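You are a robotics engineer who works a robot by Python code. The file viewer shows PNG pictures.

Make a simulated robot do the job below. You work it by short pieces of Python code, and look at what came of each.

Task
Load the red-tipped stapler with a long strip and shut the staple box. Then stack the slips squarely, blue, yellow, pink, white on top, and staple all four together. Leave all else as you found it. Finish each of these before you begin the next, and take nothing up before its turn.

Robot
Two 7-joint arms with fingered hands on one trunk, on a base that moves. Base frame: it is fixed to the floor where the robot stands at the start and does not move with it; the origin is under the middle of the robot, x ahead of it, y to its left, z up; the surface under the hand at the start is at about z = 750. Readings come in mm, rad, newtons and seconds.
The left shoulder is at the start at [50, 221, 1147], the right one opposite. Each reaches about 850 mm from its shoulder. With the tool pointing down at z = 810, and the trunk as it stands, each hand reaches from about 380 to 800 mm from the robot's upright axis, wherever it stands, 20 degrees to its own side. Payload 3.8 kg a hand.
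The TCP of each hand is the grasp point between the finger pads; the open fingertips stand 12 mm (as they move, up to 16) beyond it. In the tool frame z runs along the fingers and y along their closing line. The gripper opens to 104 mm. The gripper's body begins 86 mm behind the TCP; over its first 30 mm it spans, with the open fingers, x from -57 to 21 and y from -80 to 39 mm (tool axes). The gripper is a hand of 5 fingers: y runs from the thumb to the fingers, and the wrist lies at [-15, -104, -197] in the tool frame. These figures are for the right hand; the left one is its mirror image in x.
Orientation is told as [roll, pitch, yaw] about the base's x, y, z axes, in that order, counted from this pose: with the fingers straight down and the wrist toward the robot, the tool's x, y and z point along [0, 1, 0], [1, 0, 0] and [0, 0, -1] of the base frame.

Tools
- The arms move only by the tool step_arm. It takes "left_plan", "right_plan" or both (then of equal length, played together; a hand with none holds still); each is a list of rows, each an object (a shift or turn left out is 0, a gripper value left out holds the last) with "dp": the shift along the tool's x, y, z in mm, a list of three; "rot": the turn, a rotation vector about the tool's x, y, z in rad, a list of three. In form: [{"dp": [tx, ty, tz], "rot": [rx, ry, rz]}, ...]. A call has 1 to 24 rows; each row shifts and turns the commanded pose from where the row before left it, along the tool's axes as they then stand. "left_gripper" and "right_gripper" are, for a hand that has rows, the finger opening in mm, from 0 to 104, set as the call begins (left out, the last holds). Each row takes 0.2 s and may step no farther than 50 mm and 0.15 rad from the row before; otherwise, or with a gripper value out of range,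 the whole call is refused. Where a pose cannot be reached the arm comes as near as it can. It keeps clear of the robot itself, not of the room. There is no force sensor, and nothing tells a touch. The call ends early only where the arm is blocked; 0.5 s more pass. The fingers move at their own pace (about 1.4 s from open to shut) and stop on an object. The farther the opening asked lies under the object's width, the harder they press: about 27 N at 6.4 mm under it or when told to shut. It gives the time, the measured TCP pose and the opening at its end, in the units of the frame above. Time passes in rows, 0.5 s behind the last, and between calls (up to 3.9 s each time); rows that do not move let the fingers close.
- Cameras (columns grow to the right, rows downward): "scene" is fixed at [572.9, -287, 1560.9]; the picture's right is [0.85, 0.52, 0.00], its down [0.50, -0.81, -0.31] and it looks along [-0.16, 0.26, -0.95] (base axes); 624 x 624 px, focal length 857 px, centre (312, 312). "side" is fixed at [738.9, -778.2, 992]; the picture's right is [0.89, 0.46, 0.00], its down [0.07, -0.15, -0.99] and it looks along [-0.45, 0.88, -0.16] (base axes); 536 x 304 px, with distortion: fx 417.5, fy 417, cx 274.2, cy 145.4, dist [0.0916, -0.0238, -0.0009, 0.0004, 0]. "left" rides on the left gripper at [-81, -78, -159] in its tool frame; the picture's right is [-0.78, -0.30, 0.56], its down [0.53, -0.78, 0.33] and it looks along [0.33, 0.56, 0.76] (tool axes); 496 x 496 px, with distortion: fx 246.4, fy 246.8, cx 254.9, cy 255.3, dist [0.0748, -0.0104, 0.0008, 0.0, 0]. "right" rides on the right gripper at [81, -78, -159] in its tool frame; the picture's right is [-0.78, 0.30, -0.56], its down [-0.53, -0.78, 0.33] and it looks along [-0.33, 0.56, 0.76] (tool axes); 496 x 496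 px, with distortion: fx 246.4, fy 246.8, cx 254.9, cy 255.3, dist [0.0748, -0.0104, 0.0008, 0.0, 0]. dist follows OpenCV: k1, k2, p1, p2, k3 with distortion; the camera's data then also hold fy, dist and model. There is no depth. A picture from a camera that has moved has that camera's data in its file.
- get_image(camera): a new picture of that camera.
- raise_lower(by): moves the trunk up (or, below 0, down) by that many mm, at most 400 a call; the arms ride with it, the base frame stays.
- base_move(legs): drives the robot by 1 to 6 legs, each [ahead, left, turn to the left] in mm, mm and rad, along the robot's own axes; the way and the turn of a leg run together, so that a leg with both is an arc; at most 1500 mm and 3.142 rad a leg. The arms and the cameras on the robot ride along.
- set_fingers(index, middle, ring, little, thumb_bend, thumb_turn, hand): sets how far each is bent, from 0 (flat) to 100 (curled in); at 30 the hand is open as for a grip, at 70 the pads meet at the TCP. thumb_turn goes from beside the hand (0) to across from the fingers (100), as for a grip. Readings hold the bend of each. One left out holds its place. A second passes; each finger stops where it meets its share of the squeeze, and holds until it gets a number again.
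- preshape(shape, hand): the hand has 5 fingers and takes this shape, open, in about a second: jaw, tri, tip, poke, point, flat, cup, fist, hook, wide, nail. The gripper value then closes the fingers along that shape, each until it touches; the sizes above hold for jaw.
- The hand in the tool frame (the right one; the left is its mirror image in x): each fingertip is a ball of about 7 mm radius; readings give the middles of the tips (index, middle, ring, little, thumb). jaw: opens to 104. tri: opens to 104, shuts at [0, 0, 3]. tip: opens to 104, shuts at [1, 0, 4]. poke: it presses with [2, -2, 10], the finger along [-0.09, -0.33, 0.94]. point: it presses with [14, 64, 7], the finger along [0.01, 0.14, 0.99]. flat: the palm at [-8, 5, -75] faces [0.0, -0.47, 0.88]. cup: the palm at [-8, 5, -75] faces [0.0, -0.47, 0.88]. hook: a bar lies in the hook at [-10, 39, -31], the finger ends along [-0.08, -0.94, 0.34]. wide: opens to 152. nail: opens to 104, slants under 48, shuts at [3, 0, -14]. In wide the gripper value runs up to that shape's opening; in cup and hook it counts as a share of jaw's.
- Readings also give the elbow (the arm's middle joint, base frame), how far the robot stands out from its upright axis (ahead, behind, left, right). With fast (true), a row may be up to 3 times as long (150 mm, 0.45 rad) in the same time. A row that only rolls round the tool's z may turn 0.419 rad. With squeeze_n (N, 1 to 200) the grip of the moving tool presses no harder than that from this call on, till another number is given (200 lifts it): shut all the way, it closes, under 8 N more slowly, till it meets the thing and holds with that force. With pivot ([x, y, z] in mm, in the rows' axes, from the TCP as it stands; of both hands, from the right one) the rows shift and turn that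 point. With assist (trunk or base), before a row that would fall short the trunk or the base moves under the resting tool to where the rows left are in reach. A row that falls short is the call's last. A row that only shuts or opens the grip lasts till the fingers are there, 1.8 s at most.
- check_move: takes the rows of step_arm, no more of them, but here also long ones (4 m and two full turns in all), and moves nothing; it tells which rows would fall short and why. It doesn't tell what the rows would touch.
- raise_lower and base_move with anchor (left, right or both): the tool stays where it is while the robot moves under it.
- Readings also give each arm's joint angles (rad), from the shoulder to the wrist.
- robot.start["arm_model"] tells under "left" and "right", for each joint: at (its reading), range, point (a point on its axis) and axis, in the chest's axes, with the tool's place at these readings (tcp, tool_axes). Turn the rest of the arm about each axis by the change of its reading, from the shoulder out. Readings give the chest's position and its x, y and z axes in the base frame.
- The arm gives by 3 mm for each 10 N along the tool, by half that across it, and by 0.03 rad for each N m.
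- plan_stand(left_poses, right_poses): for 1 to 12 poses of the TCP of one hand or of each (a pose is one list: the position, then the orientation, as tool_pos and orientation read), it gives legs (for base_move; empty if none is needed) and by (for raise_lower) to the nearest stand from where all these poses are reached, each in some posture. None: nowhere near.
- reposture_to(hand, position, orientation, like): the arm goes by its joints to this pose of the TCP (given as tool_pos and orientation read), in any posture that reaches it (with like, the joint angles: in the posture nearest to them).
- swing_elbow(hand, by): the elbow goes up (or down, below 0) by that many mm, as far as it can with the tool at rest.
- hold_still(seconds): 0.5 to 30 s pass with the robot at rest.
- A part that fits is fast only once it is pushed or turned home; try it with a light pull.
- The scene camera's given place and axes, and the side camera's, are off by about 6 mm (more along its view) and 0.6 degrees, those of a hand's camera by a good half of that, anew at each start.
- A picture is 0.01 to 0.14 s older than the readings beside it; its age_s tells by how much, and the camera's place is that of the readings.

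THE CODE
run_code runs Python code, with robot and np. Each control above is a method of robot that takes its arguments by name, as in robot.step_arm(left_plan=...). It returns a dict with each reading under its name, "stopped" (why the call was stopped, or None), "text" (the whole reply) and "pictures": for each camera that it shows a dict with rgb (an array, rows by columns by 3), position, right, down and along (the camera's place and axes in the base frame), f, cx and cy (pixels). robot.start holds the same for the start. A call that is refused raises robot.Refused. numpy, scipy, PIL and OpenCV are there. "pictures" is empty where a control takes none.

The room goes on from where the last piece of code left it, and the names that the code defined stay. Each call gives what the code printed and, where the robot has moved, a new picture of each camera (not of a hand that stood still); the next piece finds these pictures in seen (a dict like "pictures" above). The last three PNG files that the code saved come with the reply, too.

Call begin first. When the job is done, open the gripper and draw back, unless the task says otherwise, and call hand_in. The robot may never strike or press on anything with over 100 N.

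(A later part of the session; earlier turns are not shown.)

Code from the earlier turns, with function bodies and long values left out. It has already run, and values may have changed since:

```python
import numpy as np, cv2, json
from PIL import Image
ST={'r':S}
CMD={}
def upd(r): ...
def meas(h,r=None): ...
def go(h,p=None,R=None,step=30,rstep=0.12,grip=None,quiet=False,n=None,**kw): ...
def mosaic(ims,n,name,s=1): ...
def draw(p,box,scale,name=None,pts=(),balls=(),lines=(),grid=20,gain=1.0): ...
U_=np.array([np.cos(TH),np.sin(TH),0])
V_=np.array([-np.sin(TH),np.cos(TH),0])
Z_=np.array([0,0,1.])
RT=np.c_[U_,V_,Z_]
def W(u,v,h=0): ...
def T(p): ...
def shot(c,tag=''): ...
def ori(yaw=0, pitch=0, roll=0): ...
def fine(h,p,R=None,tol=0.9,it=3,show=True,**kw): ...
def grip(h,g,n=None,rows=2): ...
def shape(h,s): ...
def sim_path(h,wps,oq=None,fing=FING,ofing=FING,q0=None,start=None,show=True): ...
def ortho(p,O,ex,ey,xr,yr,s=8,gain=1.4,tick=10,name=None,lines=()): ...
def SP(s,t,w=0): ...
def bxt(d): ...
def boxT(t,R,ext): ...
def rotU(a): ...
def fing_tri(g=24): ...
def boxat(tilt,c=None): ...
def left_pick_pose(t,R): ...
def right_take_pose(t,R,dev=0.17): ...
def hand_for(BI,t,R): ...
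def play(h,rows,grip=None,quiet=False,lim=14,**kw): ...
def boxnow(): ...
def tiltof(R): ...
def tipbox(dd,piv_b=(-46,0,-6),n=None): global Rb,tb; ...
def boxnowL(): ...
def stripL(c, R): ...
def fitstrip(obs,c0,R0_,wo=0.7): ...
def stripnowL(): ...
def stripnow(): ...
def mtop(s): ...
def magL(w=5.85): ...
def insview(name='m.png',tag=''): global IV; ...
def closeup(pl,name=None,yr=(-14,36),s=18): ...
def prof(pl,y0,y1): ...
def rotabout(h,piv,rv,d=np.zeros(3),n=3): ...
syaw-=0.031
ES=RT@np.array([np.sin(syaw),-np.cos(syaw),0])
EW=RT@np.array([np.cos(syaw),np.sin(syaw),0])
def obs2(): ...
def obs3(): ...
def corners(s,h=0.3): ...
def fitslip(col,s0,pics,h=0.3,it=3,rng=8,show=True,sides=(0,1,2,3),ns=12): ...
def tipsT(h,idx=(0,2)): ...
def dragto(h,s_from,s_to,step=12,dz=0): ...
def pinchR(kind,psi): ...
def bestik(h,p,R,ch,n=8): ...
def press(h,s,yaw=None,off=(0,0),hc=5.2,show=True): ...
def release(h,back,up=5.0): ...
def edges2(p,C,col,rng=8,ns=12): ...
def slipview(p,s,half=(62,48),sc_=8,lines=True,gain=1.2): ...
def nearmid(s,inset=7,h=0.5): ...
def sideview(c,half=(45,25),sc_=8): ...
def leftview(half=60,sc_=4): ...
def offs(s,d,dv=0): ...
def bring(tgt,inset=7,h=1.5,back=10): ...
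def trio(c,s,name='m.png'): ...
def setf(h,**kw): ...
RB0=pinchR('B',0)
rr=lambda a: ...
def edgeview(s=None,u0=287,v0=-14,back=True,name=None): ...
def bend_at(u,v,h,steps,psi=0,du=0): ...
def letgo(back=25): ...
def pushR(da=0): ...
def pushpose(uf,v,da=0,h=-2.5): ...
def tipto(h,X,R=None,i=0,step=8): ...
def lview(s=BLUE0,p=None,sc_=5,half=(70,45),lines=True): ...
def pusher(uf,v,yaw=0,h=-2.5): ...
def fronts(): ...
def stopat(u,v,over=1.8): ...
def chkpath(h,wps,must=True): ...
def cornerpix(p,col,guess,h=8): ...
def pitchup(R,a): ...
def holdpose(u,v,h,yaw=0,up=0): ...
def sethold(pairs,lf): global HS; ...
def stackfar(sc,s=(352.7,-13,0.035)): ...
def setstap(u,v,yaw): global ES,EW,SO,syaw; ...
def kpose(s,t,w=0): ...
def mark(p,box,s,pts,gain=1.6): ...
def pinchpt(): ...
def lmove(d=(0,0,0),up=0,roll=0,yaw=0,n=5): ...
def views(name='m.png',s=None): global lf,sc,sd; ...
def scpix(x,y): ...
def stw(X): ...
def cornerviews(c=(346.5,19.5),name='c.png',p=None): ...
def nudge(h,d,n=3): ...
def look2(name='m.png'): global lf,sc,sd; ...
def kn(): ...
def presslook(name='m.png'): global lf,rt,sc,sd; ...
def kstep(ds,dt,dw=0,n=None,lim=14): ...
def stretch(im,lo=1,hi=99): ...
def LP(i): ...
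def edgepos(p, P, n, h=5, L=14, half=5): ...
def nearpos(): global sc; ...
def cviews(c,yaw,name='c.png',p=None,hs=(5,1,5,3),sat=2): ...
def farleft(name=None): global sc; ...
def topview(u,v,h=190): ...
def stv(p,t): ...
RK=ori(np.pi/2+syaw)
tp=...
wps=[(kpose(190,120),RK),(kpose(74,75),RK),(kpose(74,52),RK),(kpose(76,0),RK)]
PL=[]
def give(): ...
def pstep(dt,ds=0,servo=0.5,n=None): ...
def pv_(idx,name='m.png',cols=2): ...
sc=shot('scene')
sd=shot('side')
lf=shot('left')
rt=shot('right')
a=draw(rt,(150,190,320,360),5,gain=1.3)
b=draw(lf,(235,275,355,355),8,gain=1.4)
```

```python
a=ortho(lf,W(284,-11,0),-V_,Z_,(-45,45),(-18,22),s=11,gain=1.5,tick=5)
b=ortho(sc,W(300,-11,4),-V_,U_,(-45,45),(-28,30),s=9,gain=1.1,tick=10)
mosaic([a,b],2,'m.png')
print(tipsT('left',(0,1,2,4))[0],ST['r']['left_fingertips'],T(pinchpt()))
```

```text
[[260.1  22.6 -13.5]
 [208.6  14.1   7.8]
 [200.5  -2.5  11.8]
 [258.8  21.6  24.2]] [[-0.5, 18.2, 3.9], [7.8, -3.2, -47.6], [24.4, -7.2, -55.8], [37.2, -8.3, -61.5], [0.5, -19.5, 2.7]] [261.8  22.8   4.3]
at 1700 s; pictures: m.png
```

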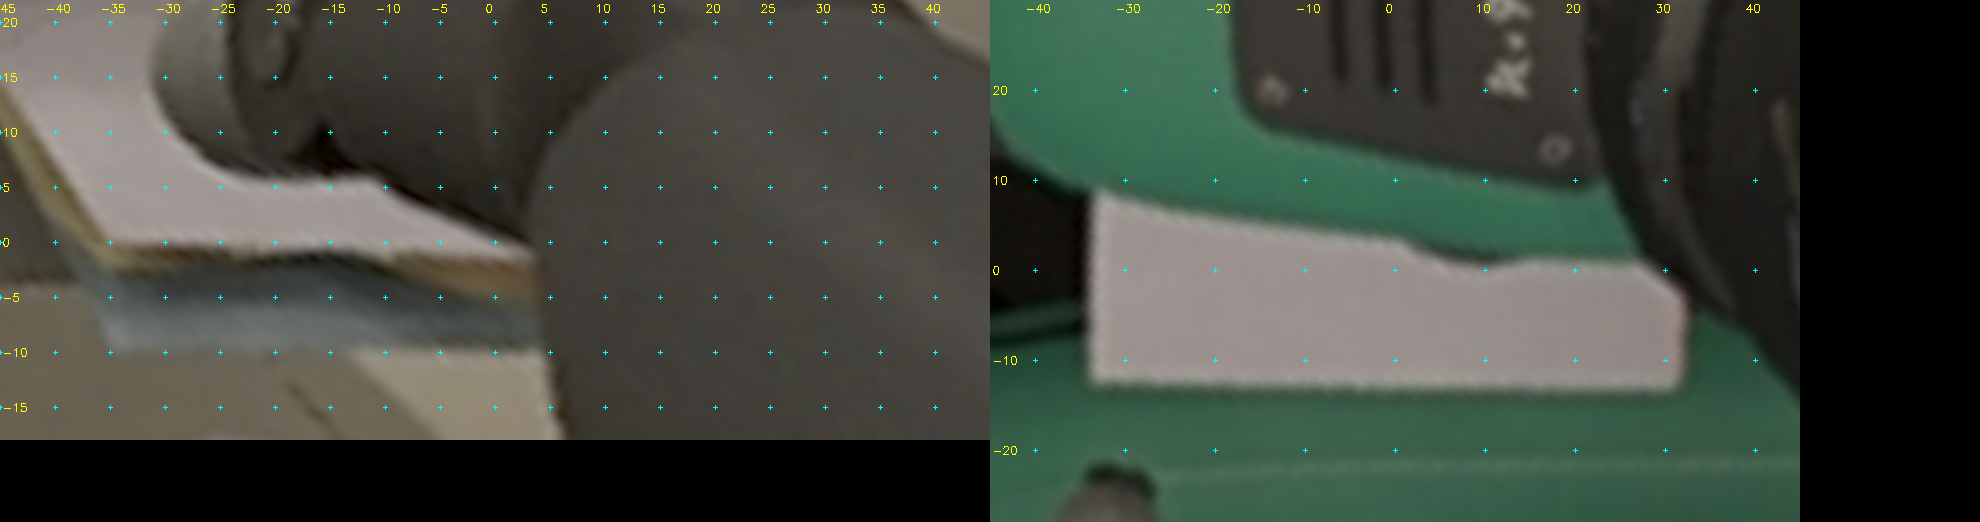

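```python
wps=[(W(262,3,-6),RB0),(W(292,3,-6),RB0)];sim_path('left',wps);chkpath('left',wps)
fine('left',W(266,3,-6),RB0,step=8);print(tipsT('left',(0,4))[0])
go('left',CMD['left'][0]+U_*12,quiet=True,n=5);print(tipsT('left',(0,4))[0])
lf=shot('left');sd=shot('side');rt=shot('right')
mosaic([draw(lf,(235,260,335,350),7,gain=1.5),draw(sd,(180,175,260,225),12,gain=1.4)],2,'m.png')
```

```text
leg: ikerr 0.0 0.000 margin 0.50 clear 77 h -57 [ 0.26  0.5  -1.16  1.97 -0.59 -1.25 -1.8 ]
  leg: ikerr 0.0 0.000 margin 0.57 clear 48 h -57 [ 0.32  0.48 -1.14  1.91 -0.52 -1.22 -1.82]
2 every row is in reach
left at [265.357   3.052  -6.366] err [-0.643  0.052 -0.366] 0.005 k 1 gap 20.5 q [ 0.26  0.49 -1.15  1.96 -0.58 -1.25 -1.81]
[[269.2   3.6 -24.6]
 [268.1   2.6  13.1]]
[[282.5   4.1 -24.1]
 [281.2   3.1  13.6]]
at 1703 s; pictures: scene, left, side, m.png
```

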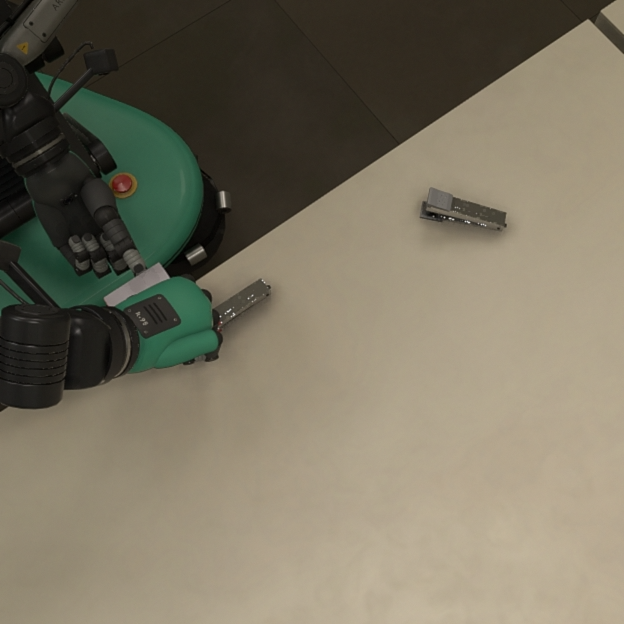

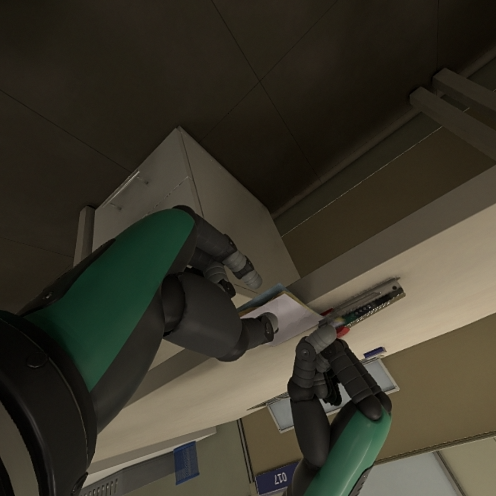

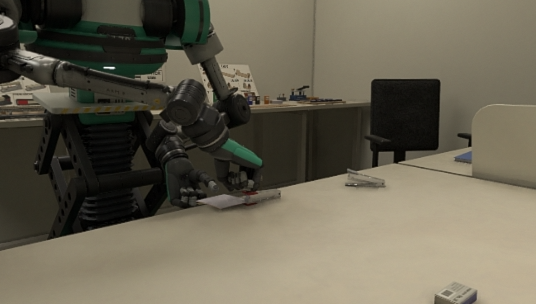

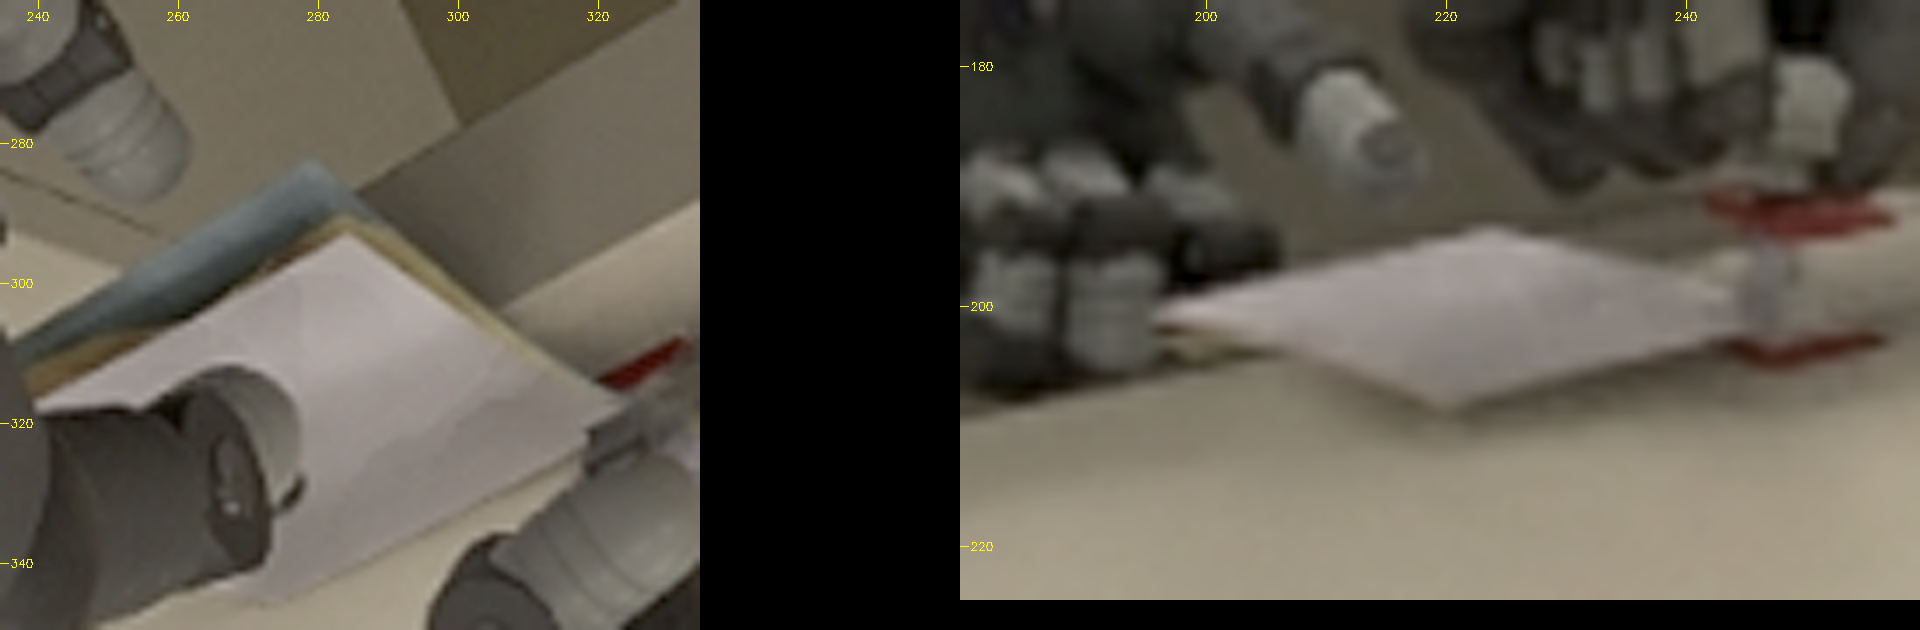

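```python
go('left',CMD['left'][0]+U_*14,quiet=True,n=6);print(tipsT('left',(0,4))[0])
n0=len(PL)
pstep(0,servo=0)
for k in range(4): pstep(4,-1.0,servo=0,n=2)
pstep(12,0,servo=0,n=3)
pv_([n0,n0+1,n0+2,n0+5])
go('right',CMD['right'][0]+Z_*25,quiet=True,step=12)
go('right',kpose(200,130),RK,quiet=True,step=20)
sc=shot('scene');Image.fromarray(ortho(sc,W(340,10,4),-V_,U_,(-95,65),(-65,55),s=8,gain=1.1,tick=10)).save('a.png')
```

```text
[[296.2   3.1 -24.7]
 [295.    2.1  13. ]]
6 knuckle [75.3 31.9 -0.8] give [-1.1  2.5 -1. ] mid [-10.4, -8.1, -56.9] stop None
7 knuckle [74.3 35.1 -1.3] give [-1.3  0.3 -0.3] mid [-10.4, -8.1, -56.9] stop None
8 knuckle [74.  37.5 -2.2] give [-0.3 -0.7 -2.6] mid [-10.4, -8.1, -56.9] stop None
9 knuckle [72.1 41.2 -1.4] give [-1.2 -1.  -1.2] mid [-10.4, -8.1, -56.9] stop None
10 knuckle [71.3 45.  -0.2] give [-0.5 -1.1  0.2] mid [-10.4, -8.1, -56.9] stop None
11 knuckle [72.  57.5 -0. ] give [ 0.1 -0.2 -0.5] mid [-10.4, -8.1, -56.9] stop None
at 1712 s; pictures: scene, right, left, side, m.png, a.png
```

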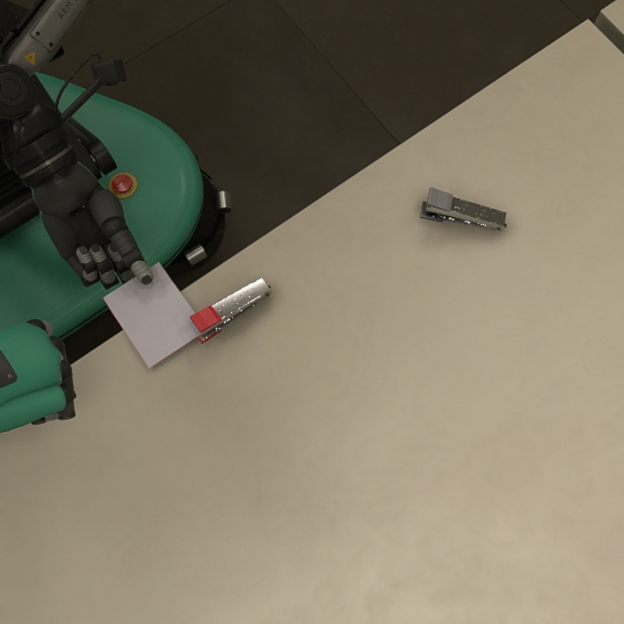

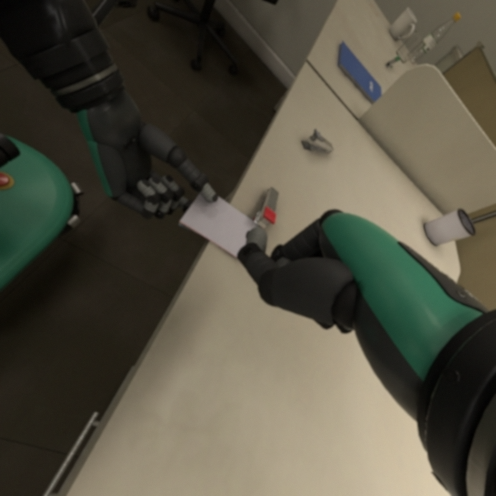

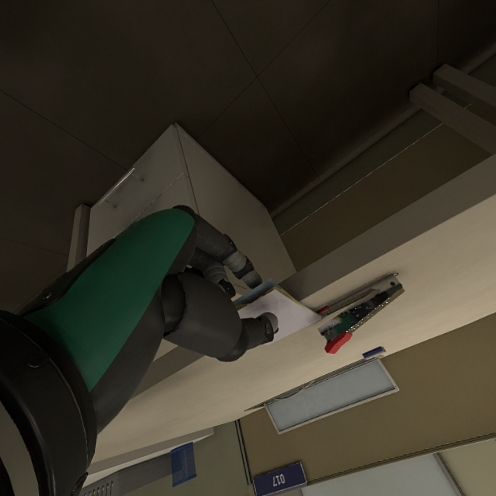

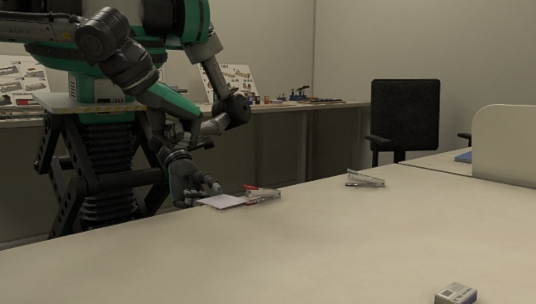

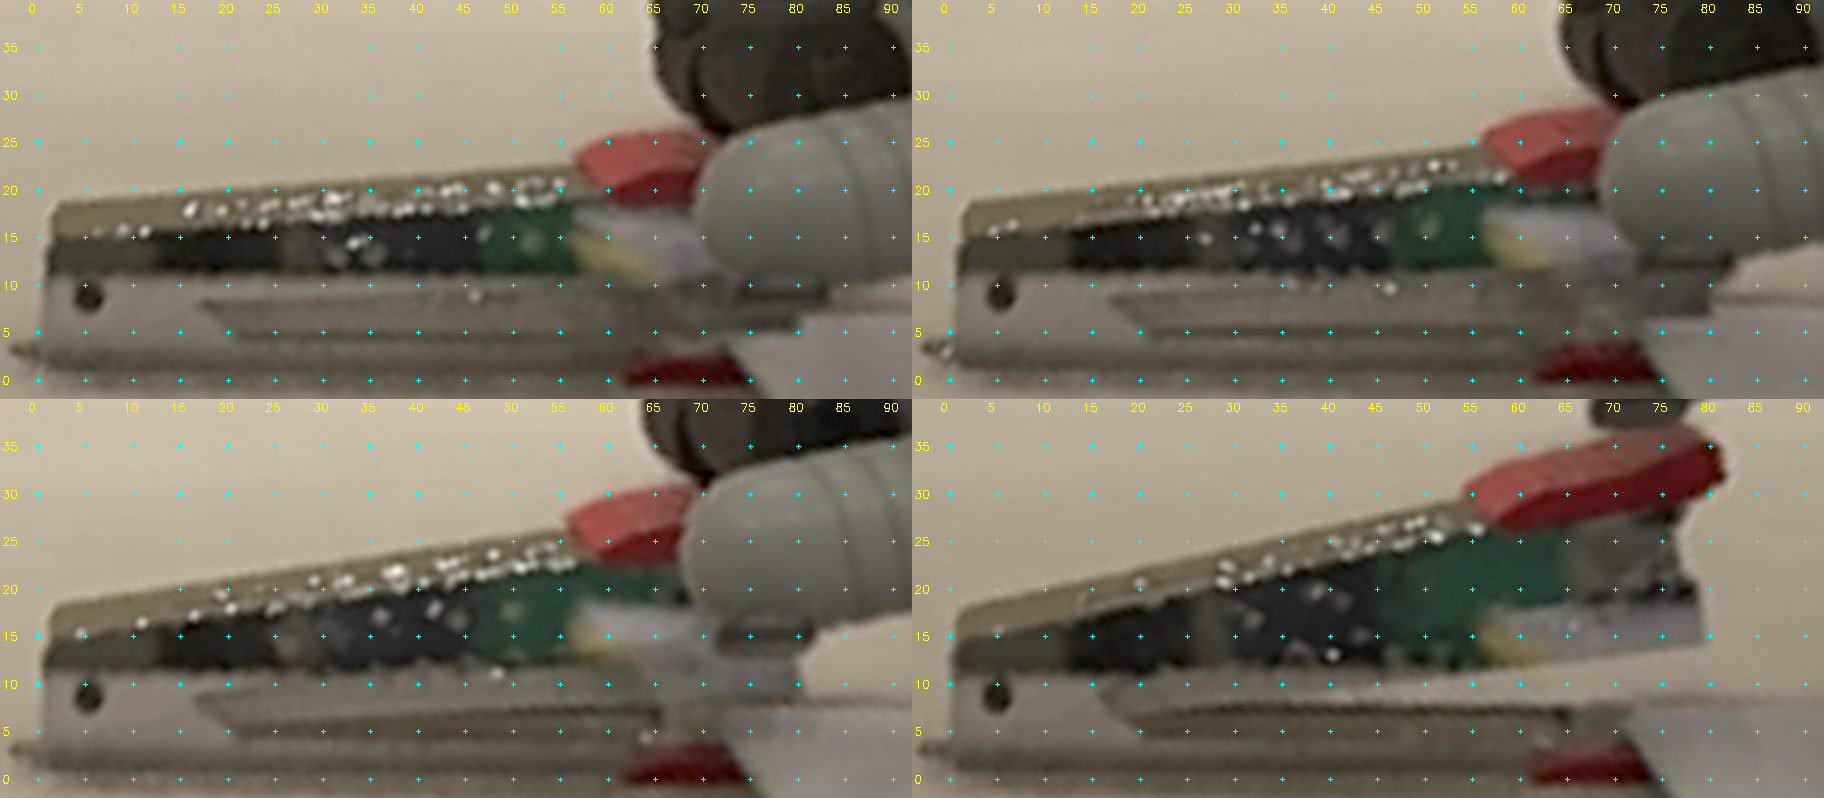

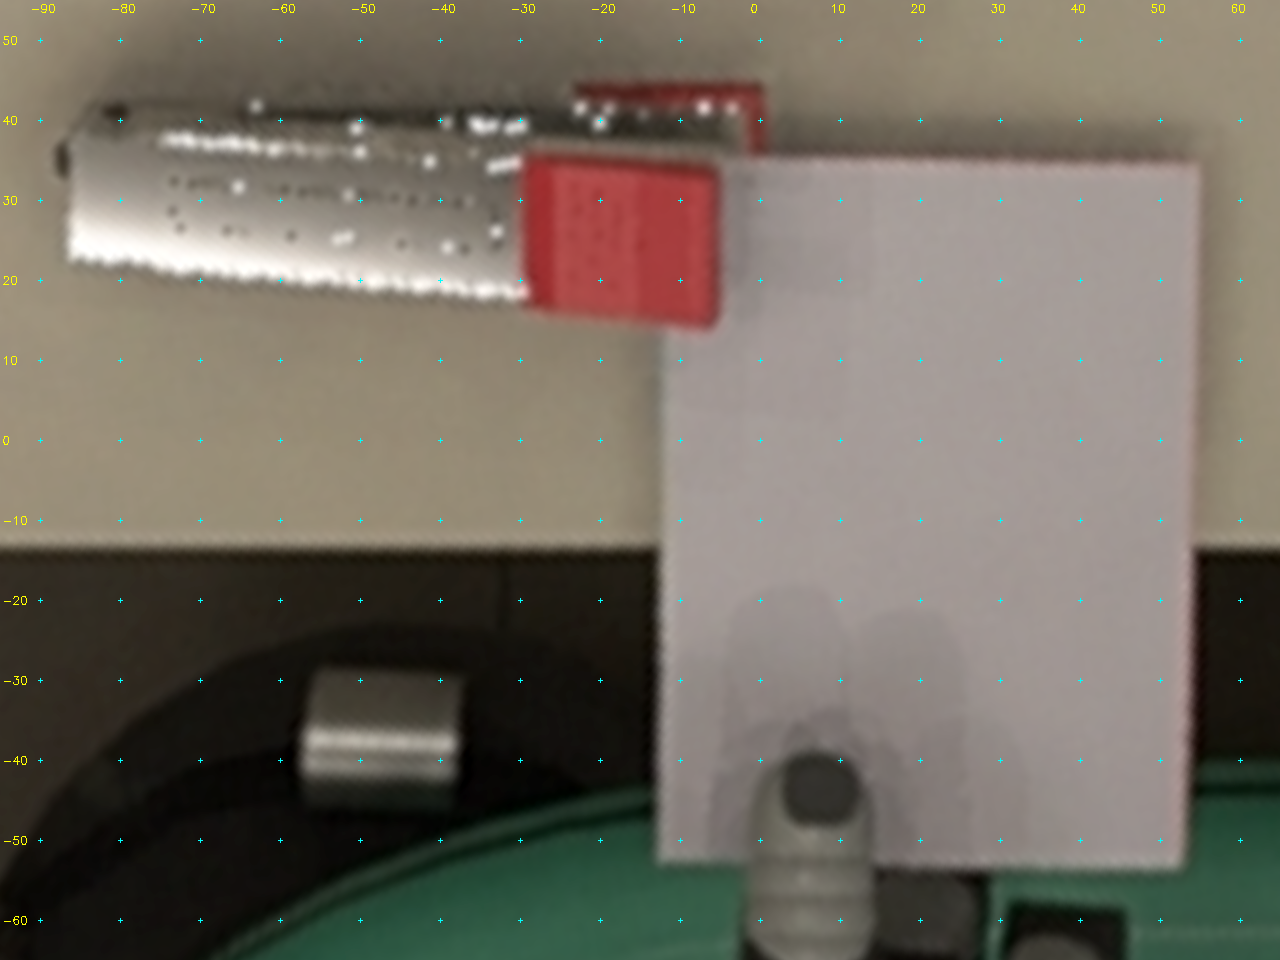

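```python
go('right',kpose(240,150),RK,quiet=True,step=20)
shape('right','tip');grip('right',60,4,rows=8)
for k in range(2): tp=setf('right',index=60,thumb_bend=60)
print(tp)
l0=shot('left');s0=shot('side')
go('left',CMD['left'][0]-Z_*3,quiet=True,n=4);l1=shot('left');s1=shot('side');print(tipsT('left',(0,4))[0])
mosaic([ortho(p,W(284,-11,0),-V_,Z_,(-45,15),(-25,15),s=11,gain=1.5,tick=5) for p in(l0,l1)]+[draw(p,(188,185,248,215),11,gain=1.4) for p in(s0,s1)],2,'m.png')
```

```text
right gap 60.0 tips [[-0.7, 37.6, 4.7], [-9.4, -4.6, -47.3], [-24.9, -6.8, -55.2], [-36.0, -7.2, -61.5], [-0.1, -37.6, 2.3]] bend [47.0, 93.0, 95.0, 96.0, 47.0, 100.0]
[[  5.2  19.7   4.4]
 [ -9.4  -4.6 -47.3]
 [-24.9  -6.8 -55.2]
 [-36.   -7.2 -61.5]
 [  2.1 -21.2   3.4]]
[[296.8   3.8 -27.9]
 [295.6   2.8   9.8]]
at 1720 s; pictures: scene, right, left, side, m.png
```

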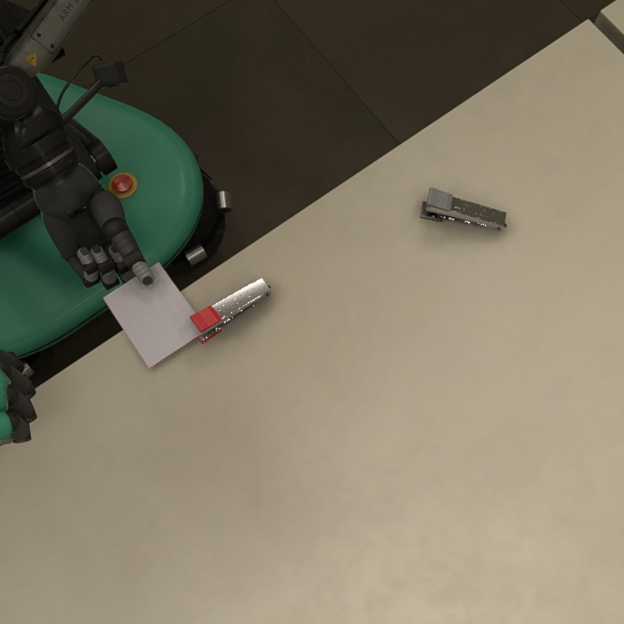

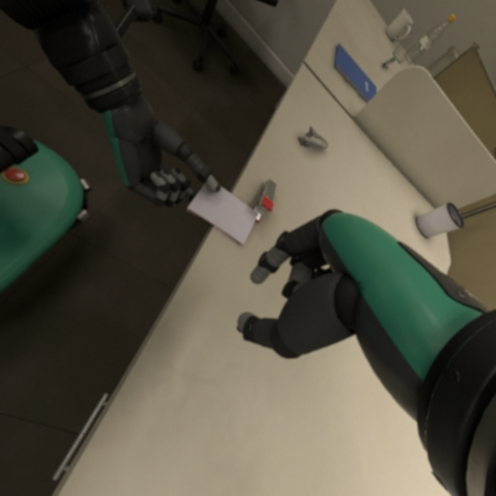

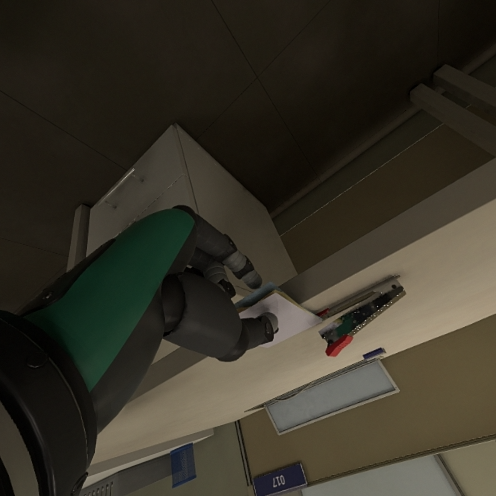

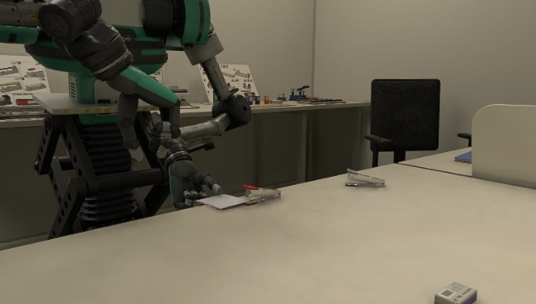

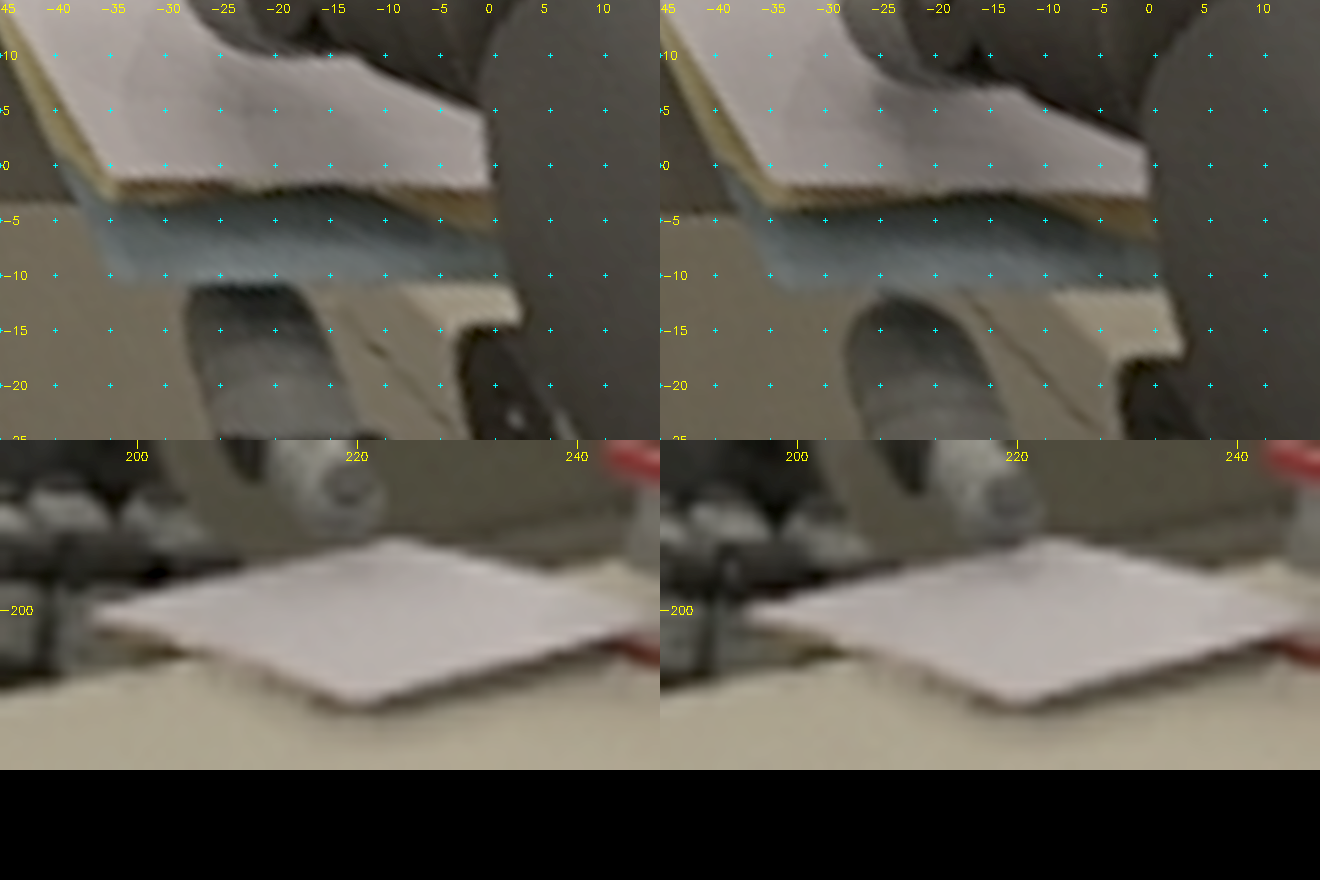

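```python
go('left',CMD['left'][0]+Z_*2,quiet=True,n=2)
go('left',W(255,3,-6),quiet=True,step=6)
chkpath('left',[(W(240,135,25),RB0)]);go('left',W(240,135,25),quiet=True,step=20)
P0,Rp=pusher(272,-12,0.01,-10);P1,_=pusher(303,-3,0.01,-6)
wps=[(P0+Z_*120-V_*60,Rp),(P0+Z_*45,Rp),(P0,Rp),(P1,Rp)]
q,res=sim_path('right',wps);chkpath('right',wps);assert res[:,3].min()>25
go('right',*wps[0],quiet=True,step=25);go('right',*wps[1],quiet=True,step=20)
fine('right',P0,Rp,step=10);print(fronts())
rt=shot('right');sd=shot('side')
mosaic([draw(rt,(210,230,330,370),5,gain=1.3),draw(sd,(180,170,270,225),11,gain=1.3)],2,'m.png')
```

```text
3 every row is in reach
  leg: ikerr 0.0 0.000 margin 0.57 clear 180 h 102 [ 1.23  0.79 -1.28  1.95  1.49 -1.03 -0.42]
  leg: ikerr 0.0 0.000 margin 0.62 clear 99 h 27 [ 1.1   0.58 -1.32  1.77  1.28 -0.96 -0.39]
  leg: ikerr 0.0 0.000 margin 0.78 clear 81 h -18 [ 1.    0.54 -1.31  1.69  1.24 -0.91 -0.47]
  leg: ikerr 0.0 0.000 margin 0.86 clear 90 h -16 [ 1.01  0.46 -1.25  1.55  1.27 -0.95 -0.55]
7 every row is in reach
right at [269.286 -10.861  -5.988] err [0.681 0.003 0.112] 0.003 k 1 gap 25.9 q [ 1.23  0.57 -1.59  1.68  1.38 -0.74 -0.41]
[[272.5, 9.3, -10.4], [273.0, -31.7, -9.4]]
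at 1729 s; pictures: scene, right, left, side, m.png
```

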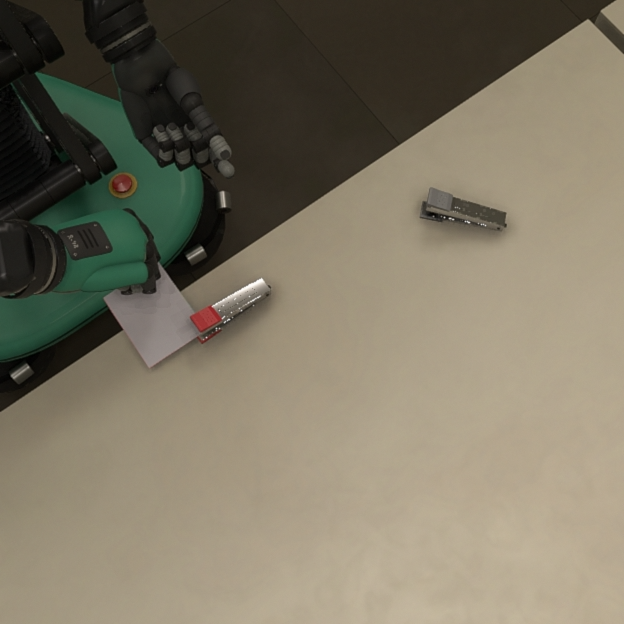

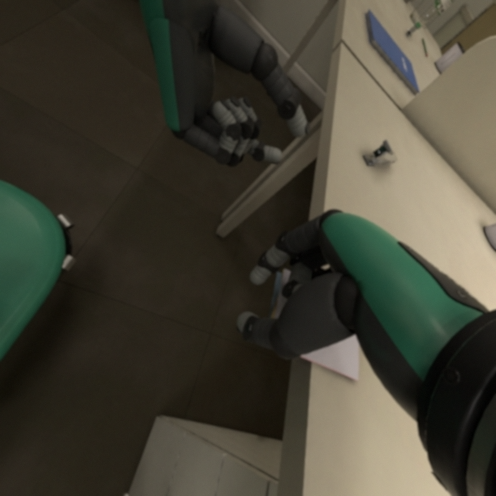

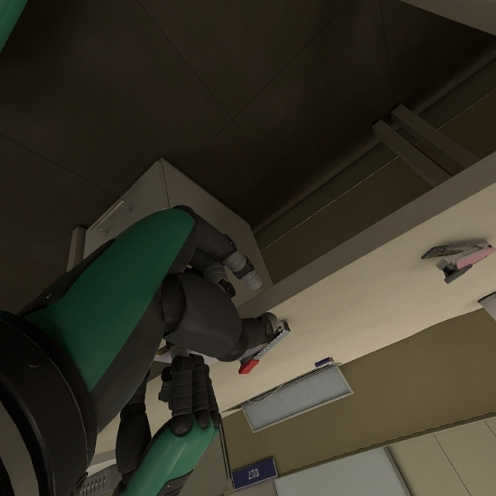

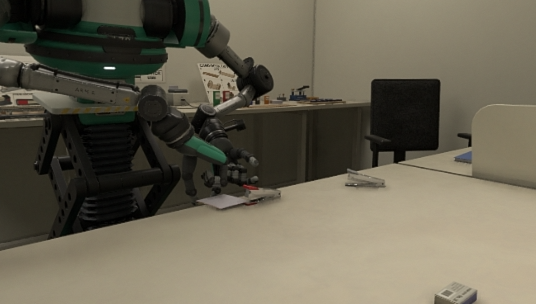

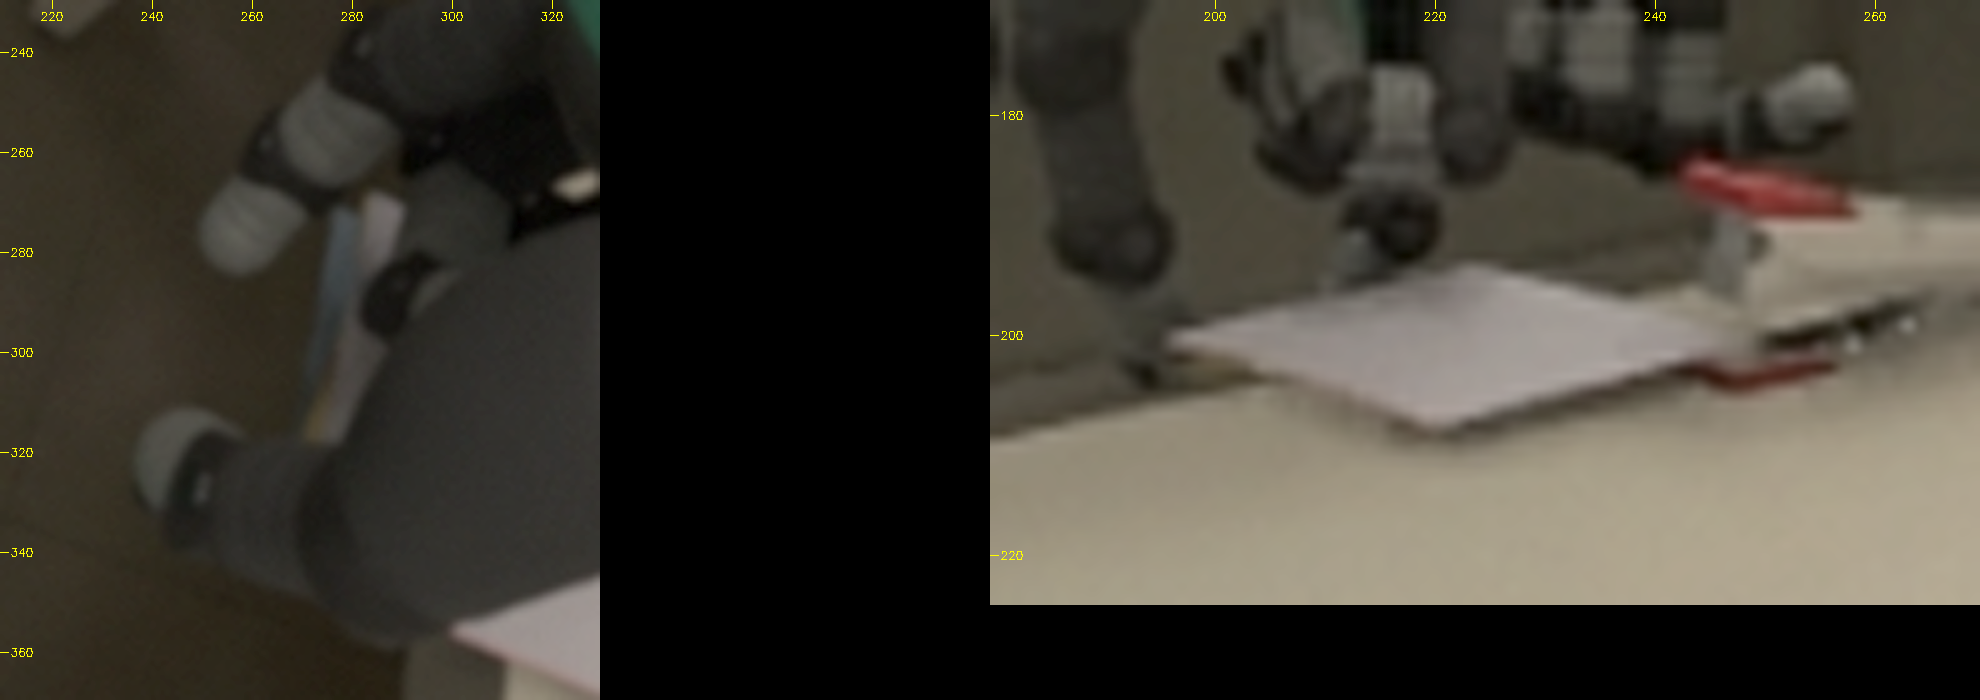

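```python
go('right',CMD['right'][0]+U_*7,quiet=True,n=4);print(fronts())
go('right',CMD['right'][0]+RT@np.array([19,9.5,6.]),quiet=True,n=16);print(fronts())
sc=shot('scene');sd=shot('side')
mosaic([ortho(sc,W(365,10,4),-V_,U_,(-45,55),(-35,40),s=8,gain=1.1,tick=10),draw(sd,(190,170,280,225),11,gain=1.3)],2,'m.png')
```

```text
[[279.1, 10.9, -8.9], [279.6, -30.1, -7.9]]
[[295.8, 18.3, -3.0], [296.3, -22.7, -2.0]]
at 1734 s; pictures: scene, right, side, m.png
```

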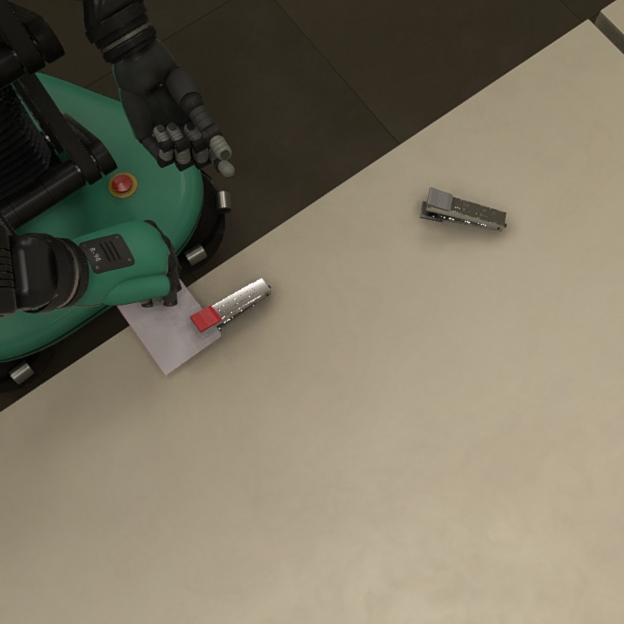

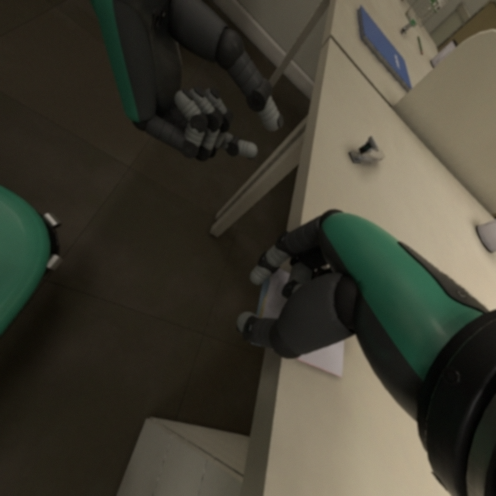

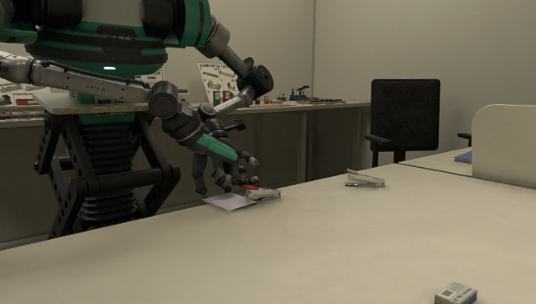

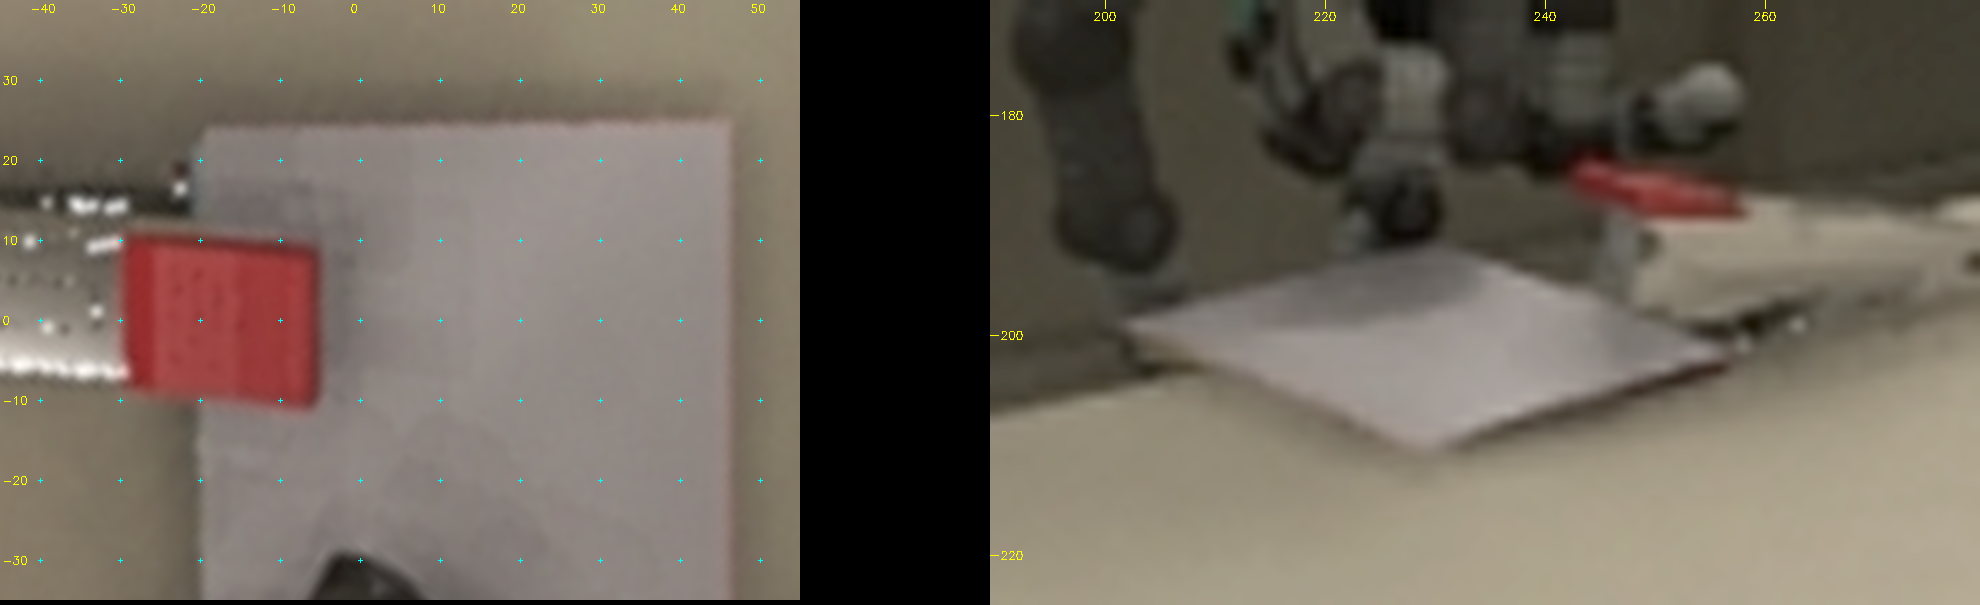

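```python
go('right',CMD['right'][0]+RT@np.array([3,1.8,0.5]),quiet=True,n=4);print(fronts())
go('right',CMD['right'][0]-U_*22,quiet=True,n=8)
go('right',CMD['right'][0]+Z_*70,quiet=True,step=20)
go('right',W(330,-190,170),quiet=True,step=25)
sc=cviews((347,-1.5),0.015)
Image.fromarray(ortho(sc,W(345,10,4),-V_,U_,(-95,65),(-55,60),s=7,gain=1.1,tick=10)).save('a.png')
shape('right','flat');upd(robot.hold_still(seconds=1.5))
print(setf('right',thumb_bend=10,thumb_turn=0)[4]);print(setf('right',index=100,middle=100,ring=100,little=100)[4])
for b in(60,100,100): tp=setf('right',thumb_bend=b,thumb_turn=0,index=100,middle=100,ring=100,little=100)
upd(robot.hold_still(seconds=1.5));print(ST['r']['right_fingertips'],ST['r']['right_bend'])
```

```text
[[301.2, 20.4, -2.7], [301.8, -20.6, -1.7]]
[ 56.7  49.5 -49.5]
[ 77.3  32.7 -52.8]
[[9.7, 29.9, 7.5], [-11.1, 37.8, 10.9], [-30.9, 32.8, 6.8], [-53.3, 19.8, -10.1], [82.9, 27.3, -53.9]] [46.0, 43.0, 47.0, 59.0, 33.0, 15.0]
at 1751 s; pictures: scene, right, side, c.png, a.png
```

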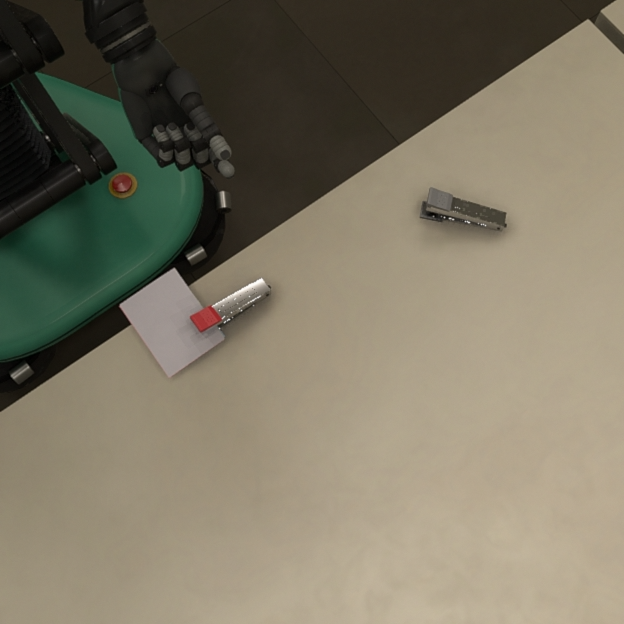

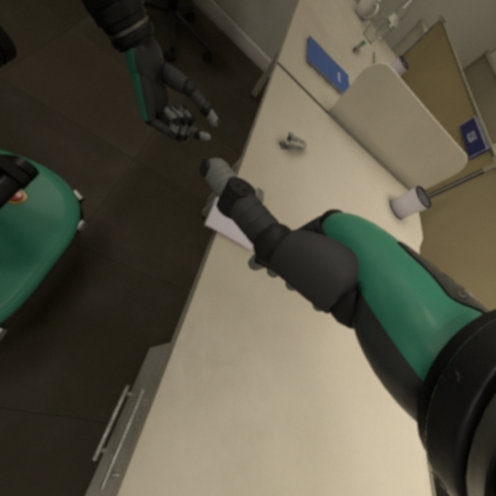

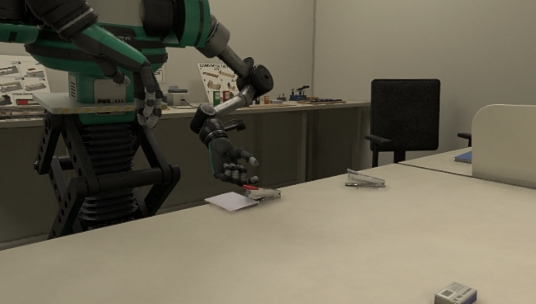

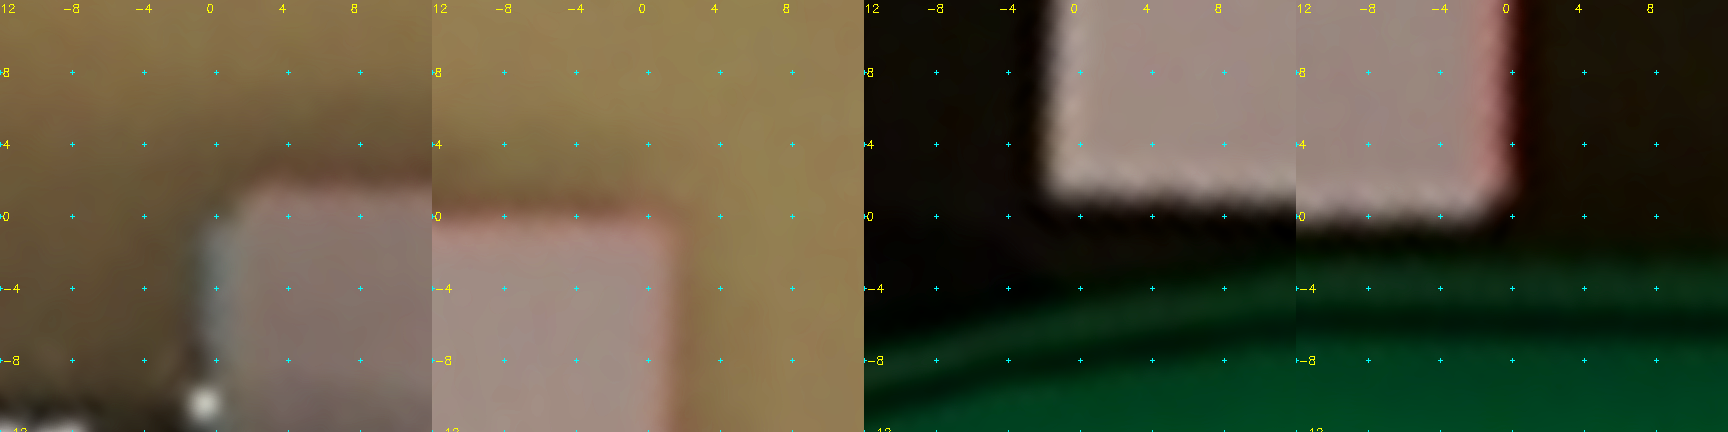

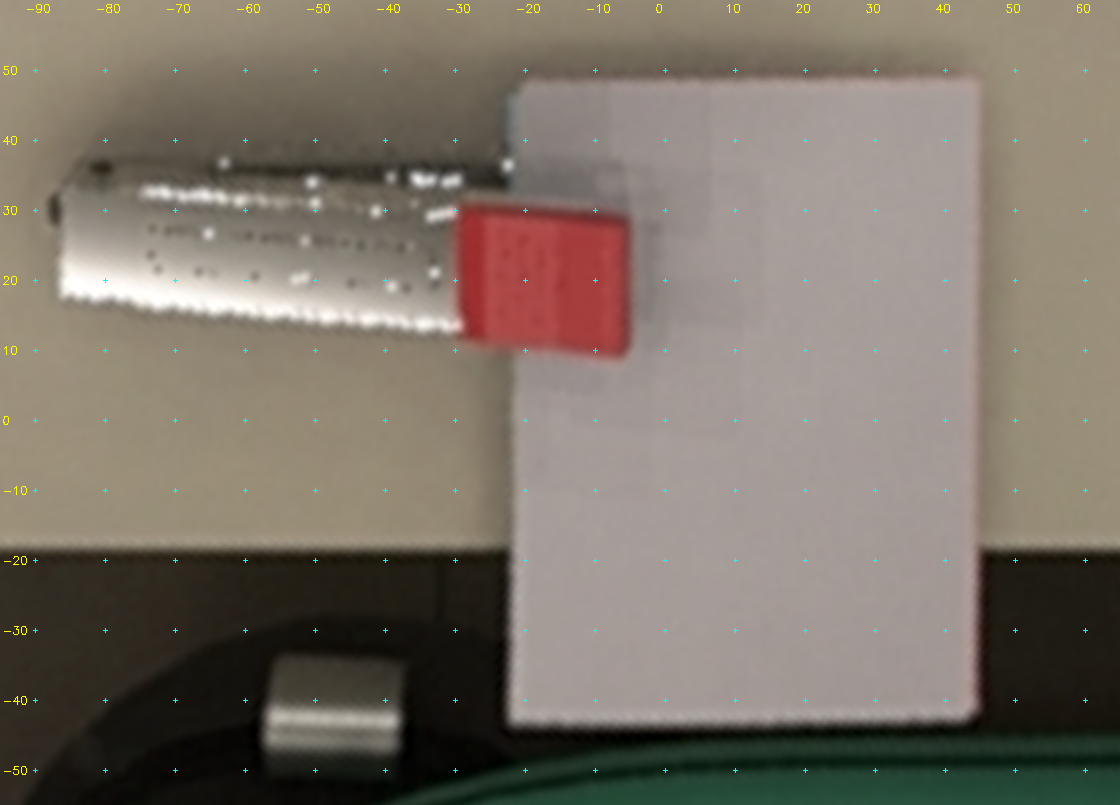

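```python
play('right',[{'dp':[0,0,0]}],quiet=True,squeeze_n=200)
for k in range(4):
    tp=setf('right',thumb_bend=45,thumb_turn=0,index=100,middle=100,ring=100,little=100);print(tp.tolist(),ST['r']['right_bend'])
for k in range(3):
    tp=setf('right',thumb_bend=100,thumb_turn=0);print(tp[4].tolist(),ST['r']['right_bend'])
```

```text
[[5.8, -7.4, -2.6], [-10.0, -21.2, -31.9], [-22.2, -25.5, -35.2], [-35.9, -21.5, -39.3], [102.6, -11.6, -73.9]] [75.0, 87.0, 87.0, 87.0, 38.0, 12.0]
[[4.0, -16.7, -19.6], [-9.3, -14.3, -49.9], [-22.7, -18.6, -53.0], [-36.5, -17.5, -55.8], [103.0, -9.4, -78.5]] [83.0, 96.0, 95.0, 94.0, 40.0, 9.0]
[[3.1, -16.9, -39.7], [-9.2, -7.2, -57.2], [-23.2, -8.6, -62.1], [-38.2, -11.0, -66.7], [103.0, -9.4, -78.5]] [91.0, 100.0, 100.0, 100.0, 39.0, 9.0]
[[4.9, -7.1, -54.4], [-9.2, -7.2, -57.2], [-23.2, -8.6, -62.1], [-39.1, -9.3, -66.6], [102.6, -9.0, -78.8]] [99.0, 100.0, 100.0, 100.0, 38.0, 9.0]
[40.5, 43.8, -54.1] [100.0, 100.0, 100.0, 100.0, 99.0, 10.0]
[39.2, 42.9, -54.6] [100.0, 100.0, 100.0, 100.0, 100.0, 9.0]
[39.2, 42.9, -54.6] [100.0, 100.0, 100.0, 100.0, 100.0, 9.0]
at 1760 s; pictures: scene, right, left, side
```

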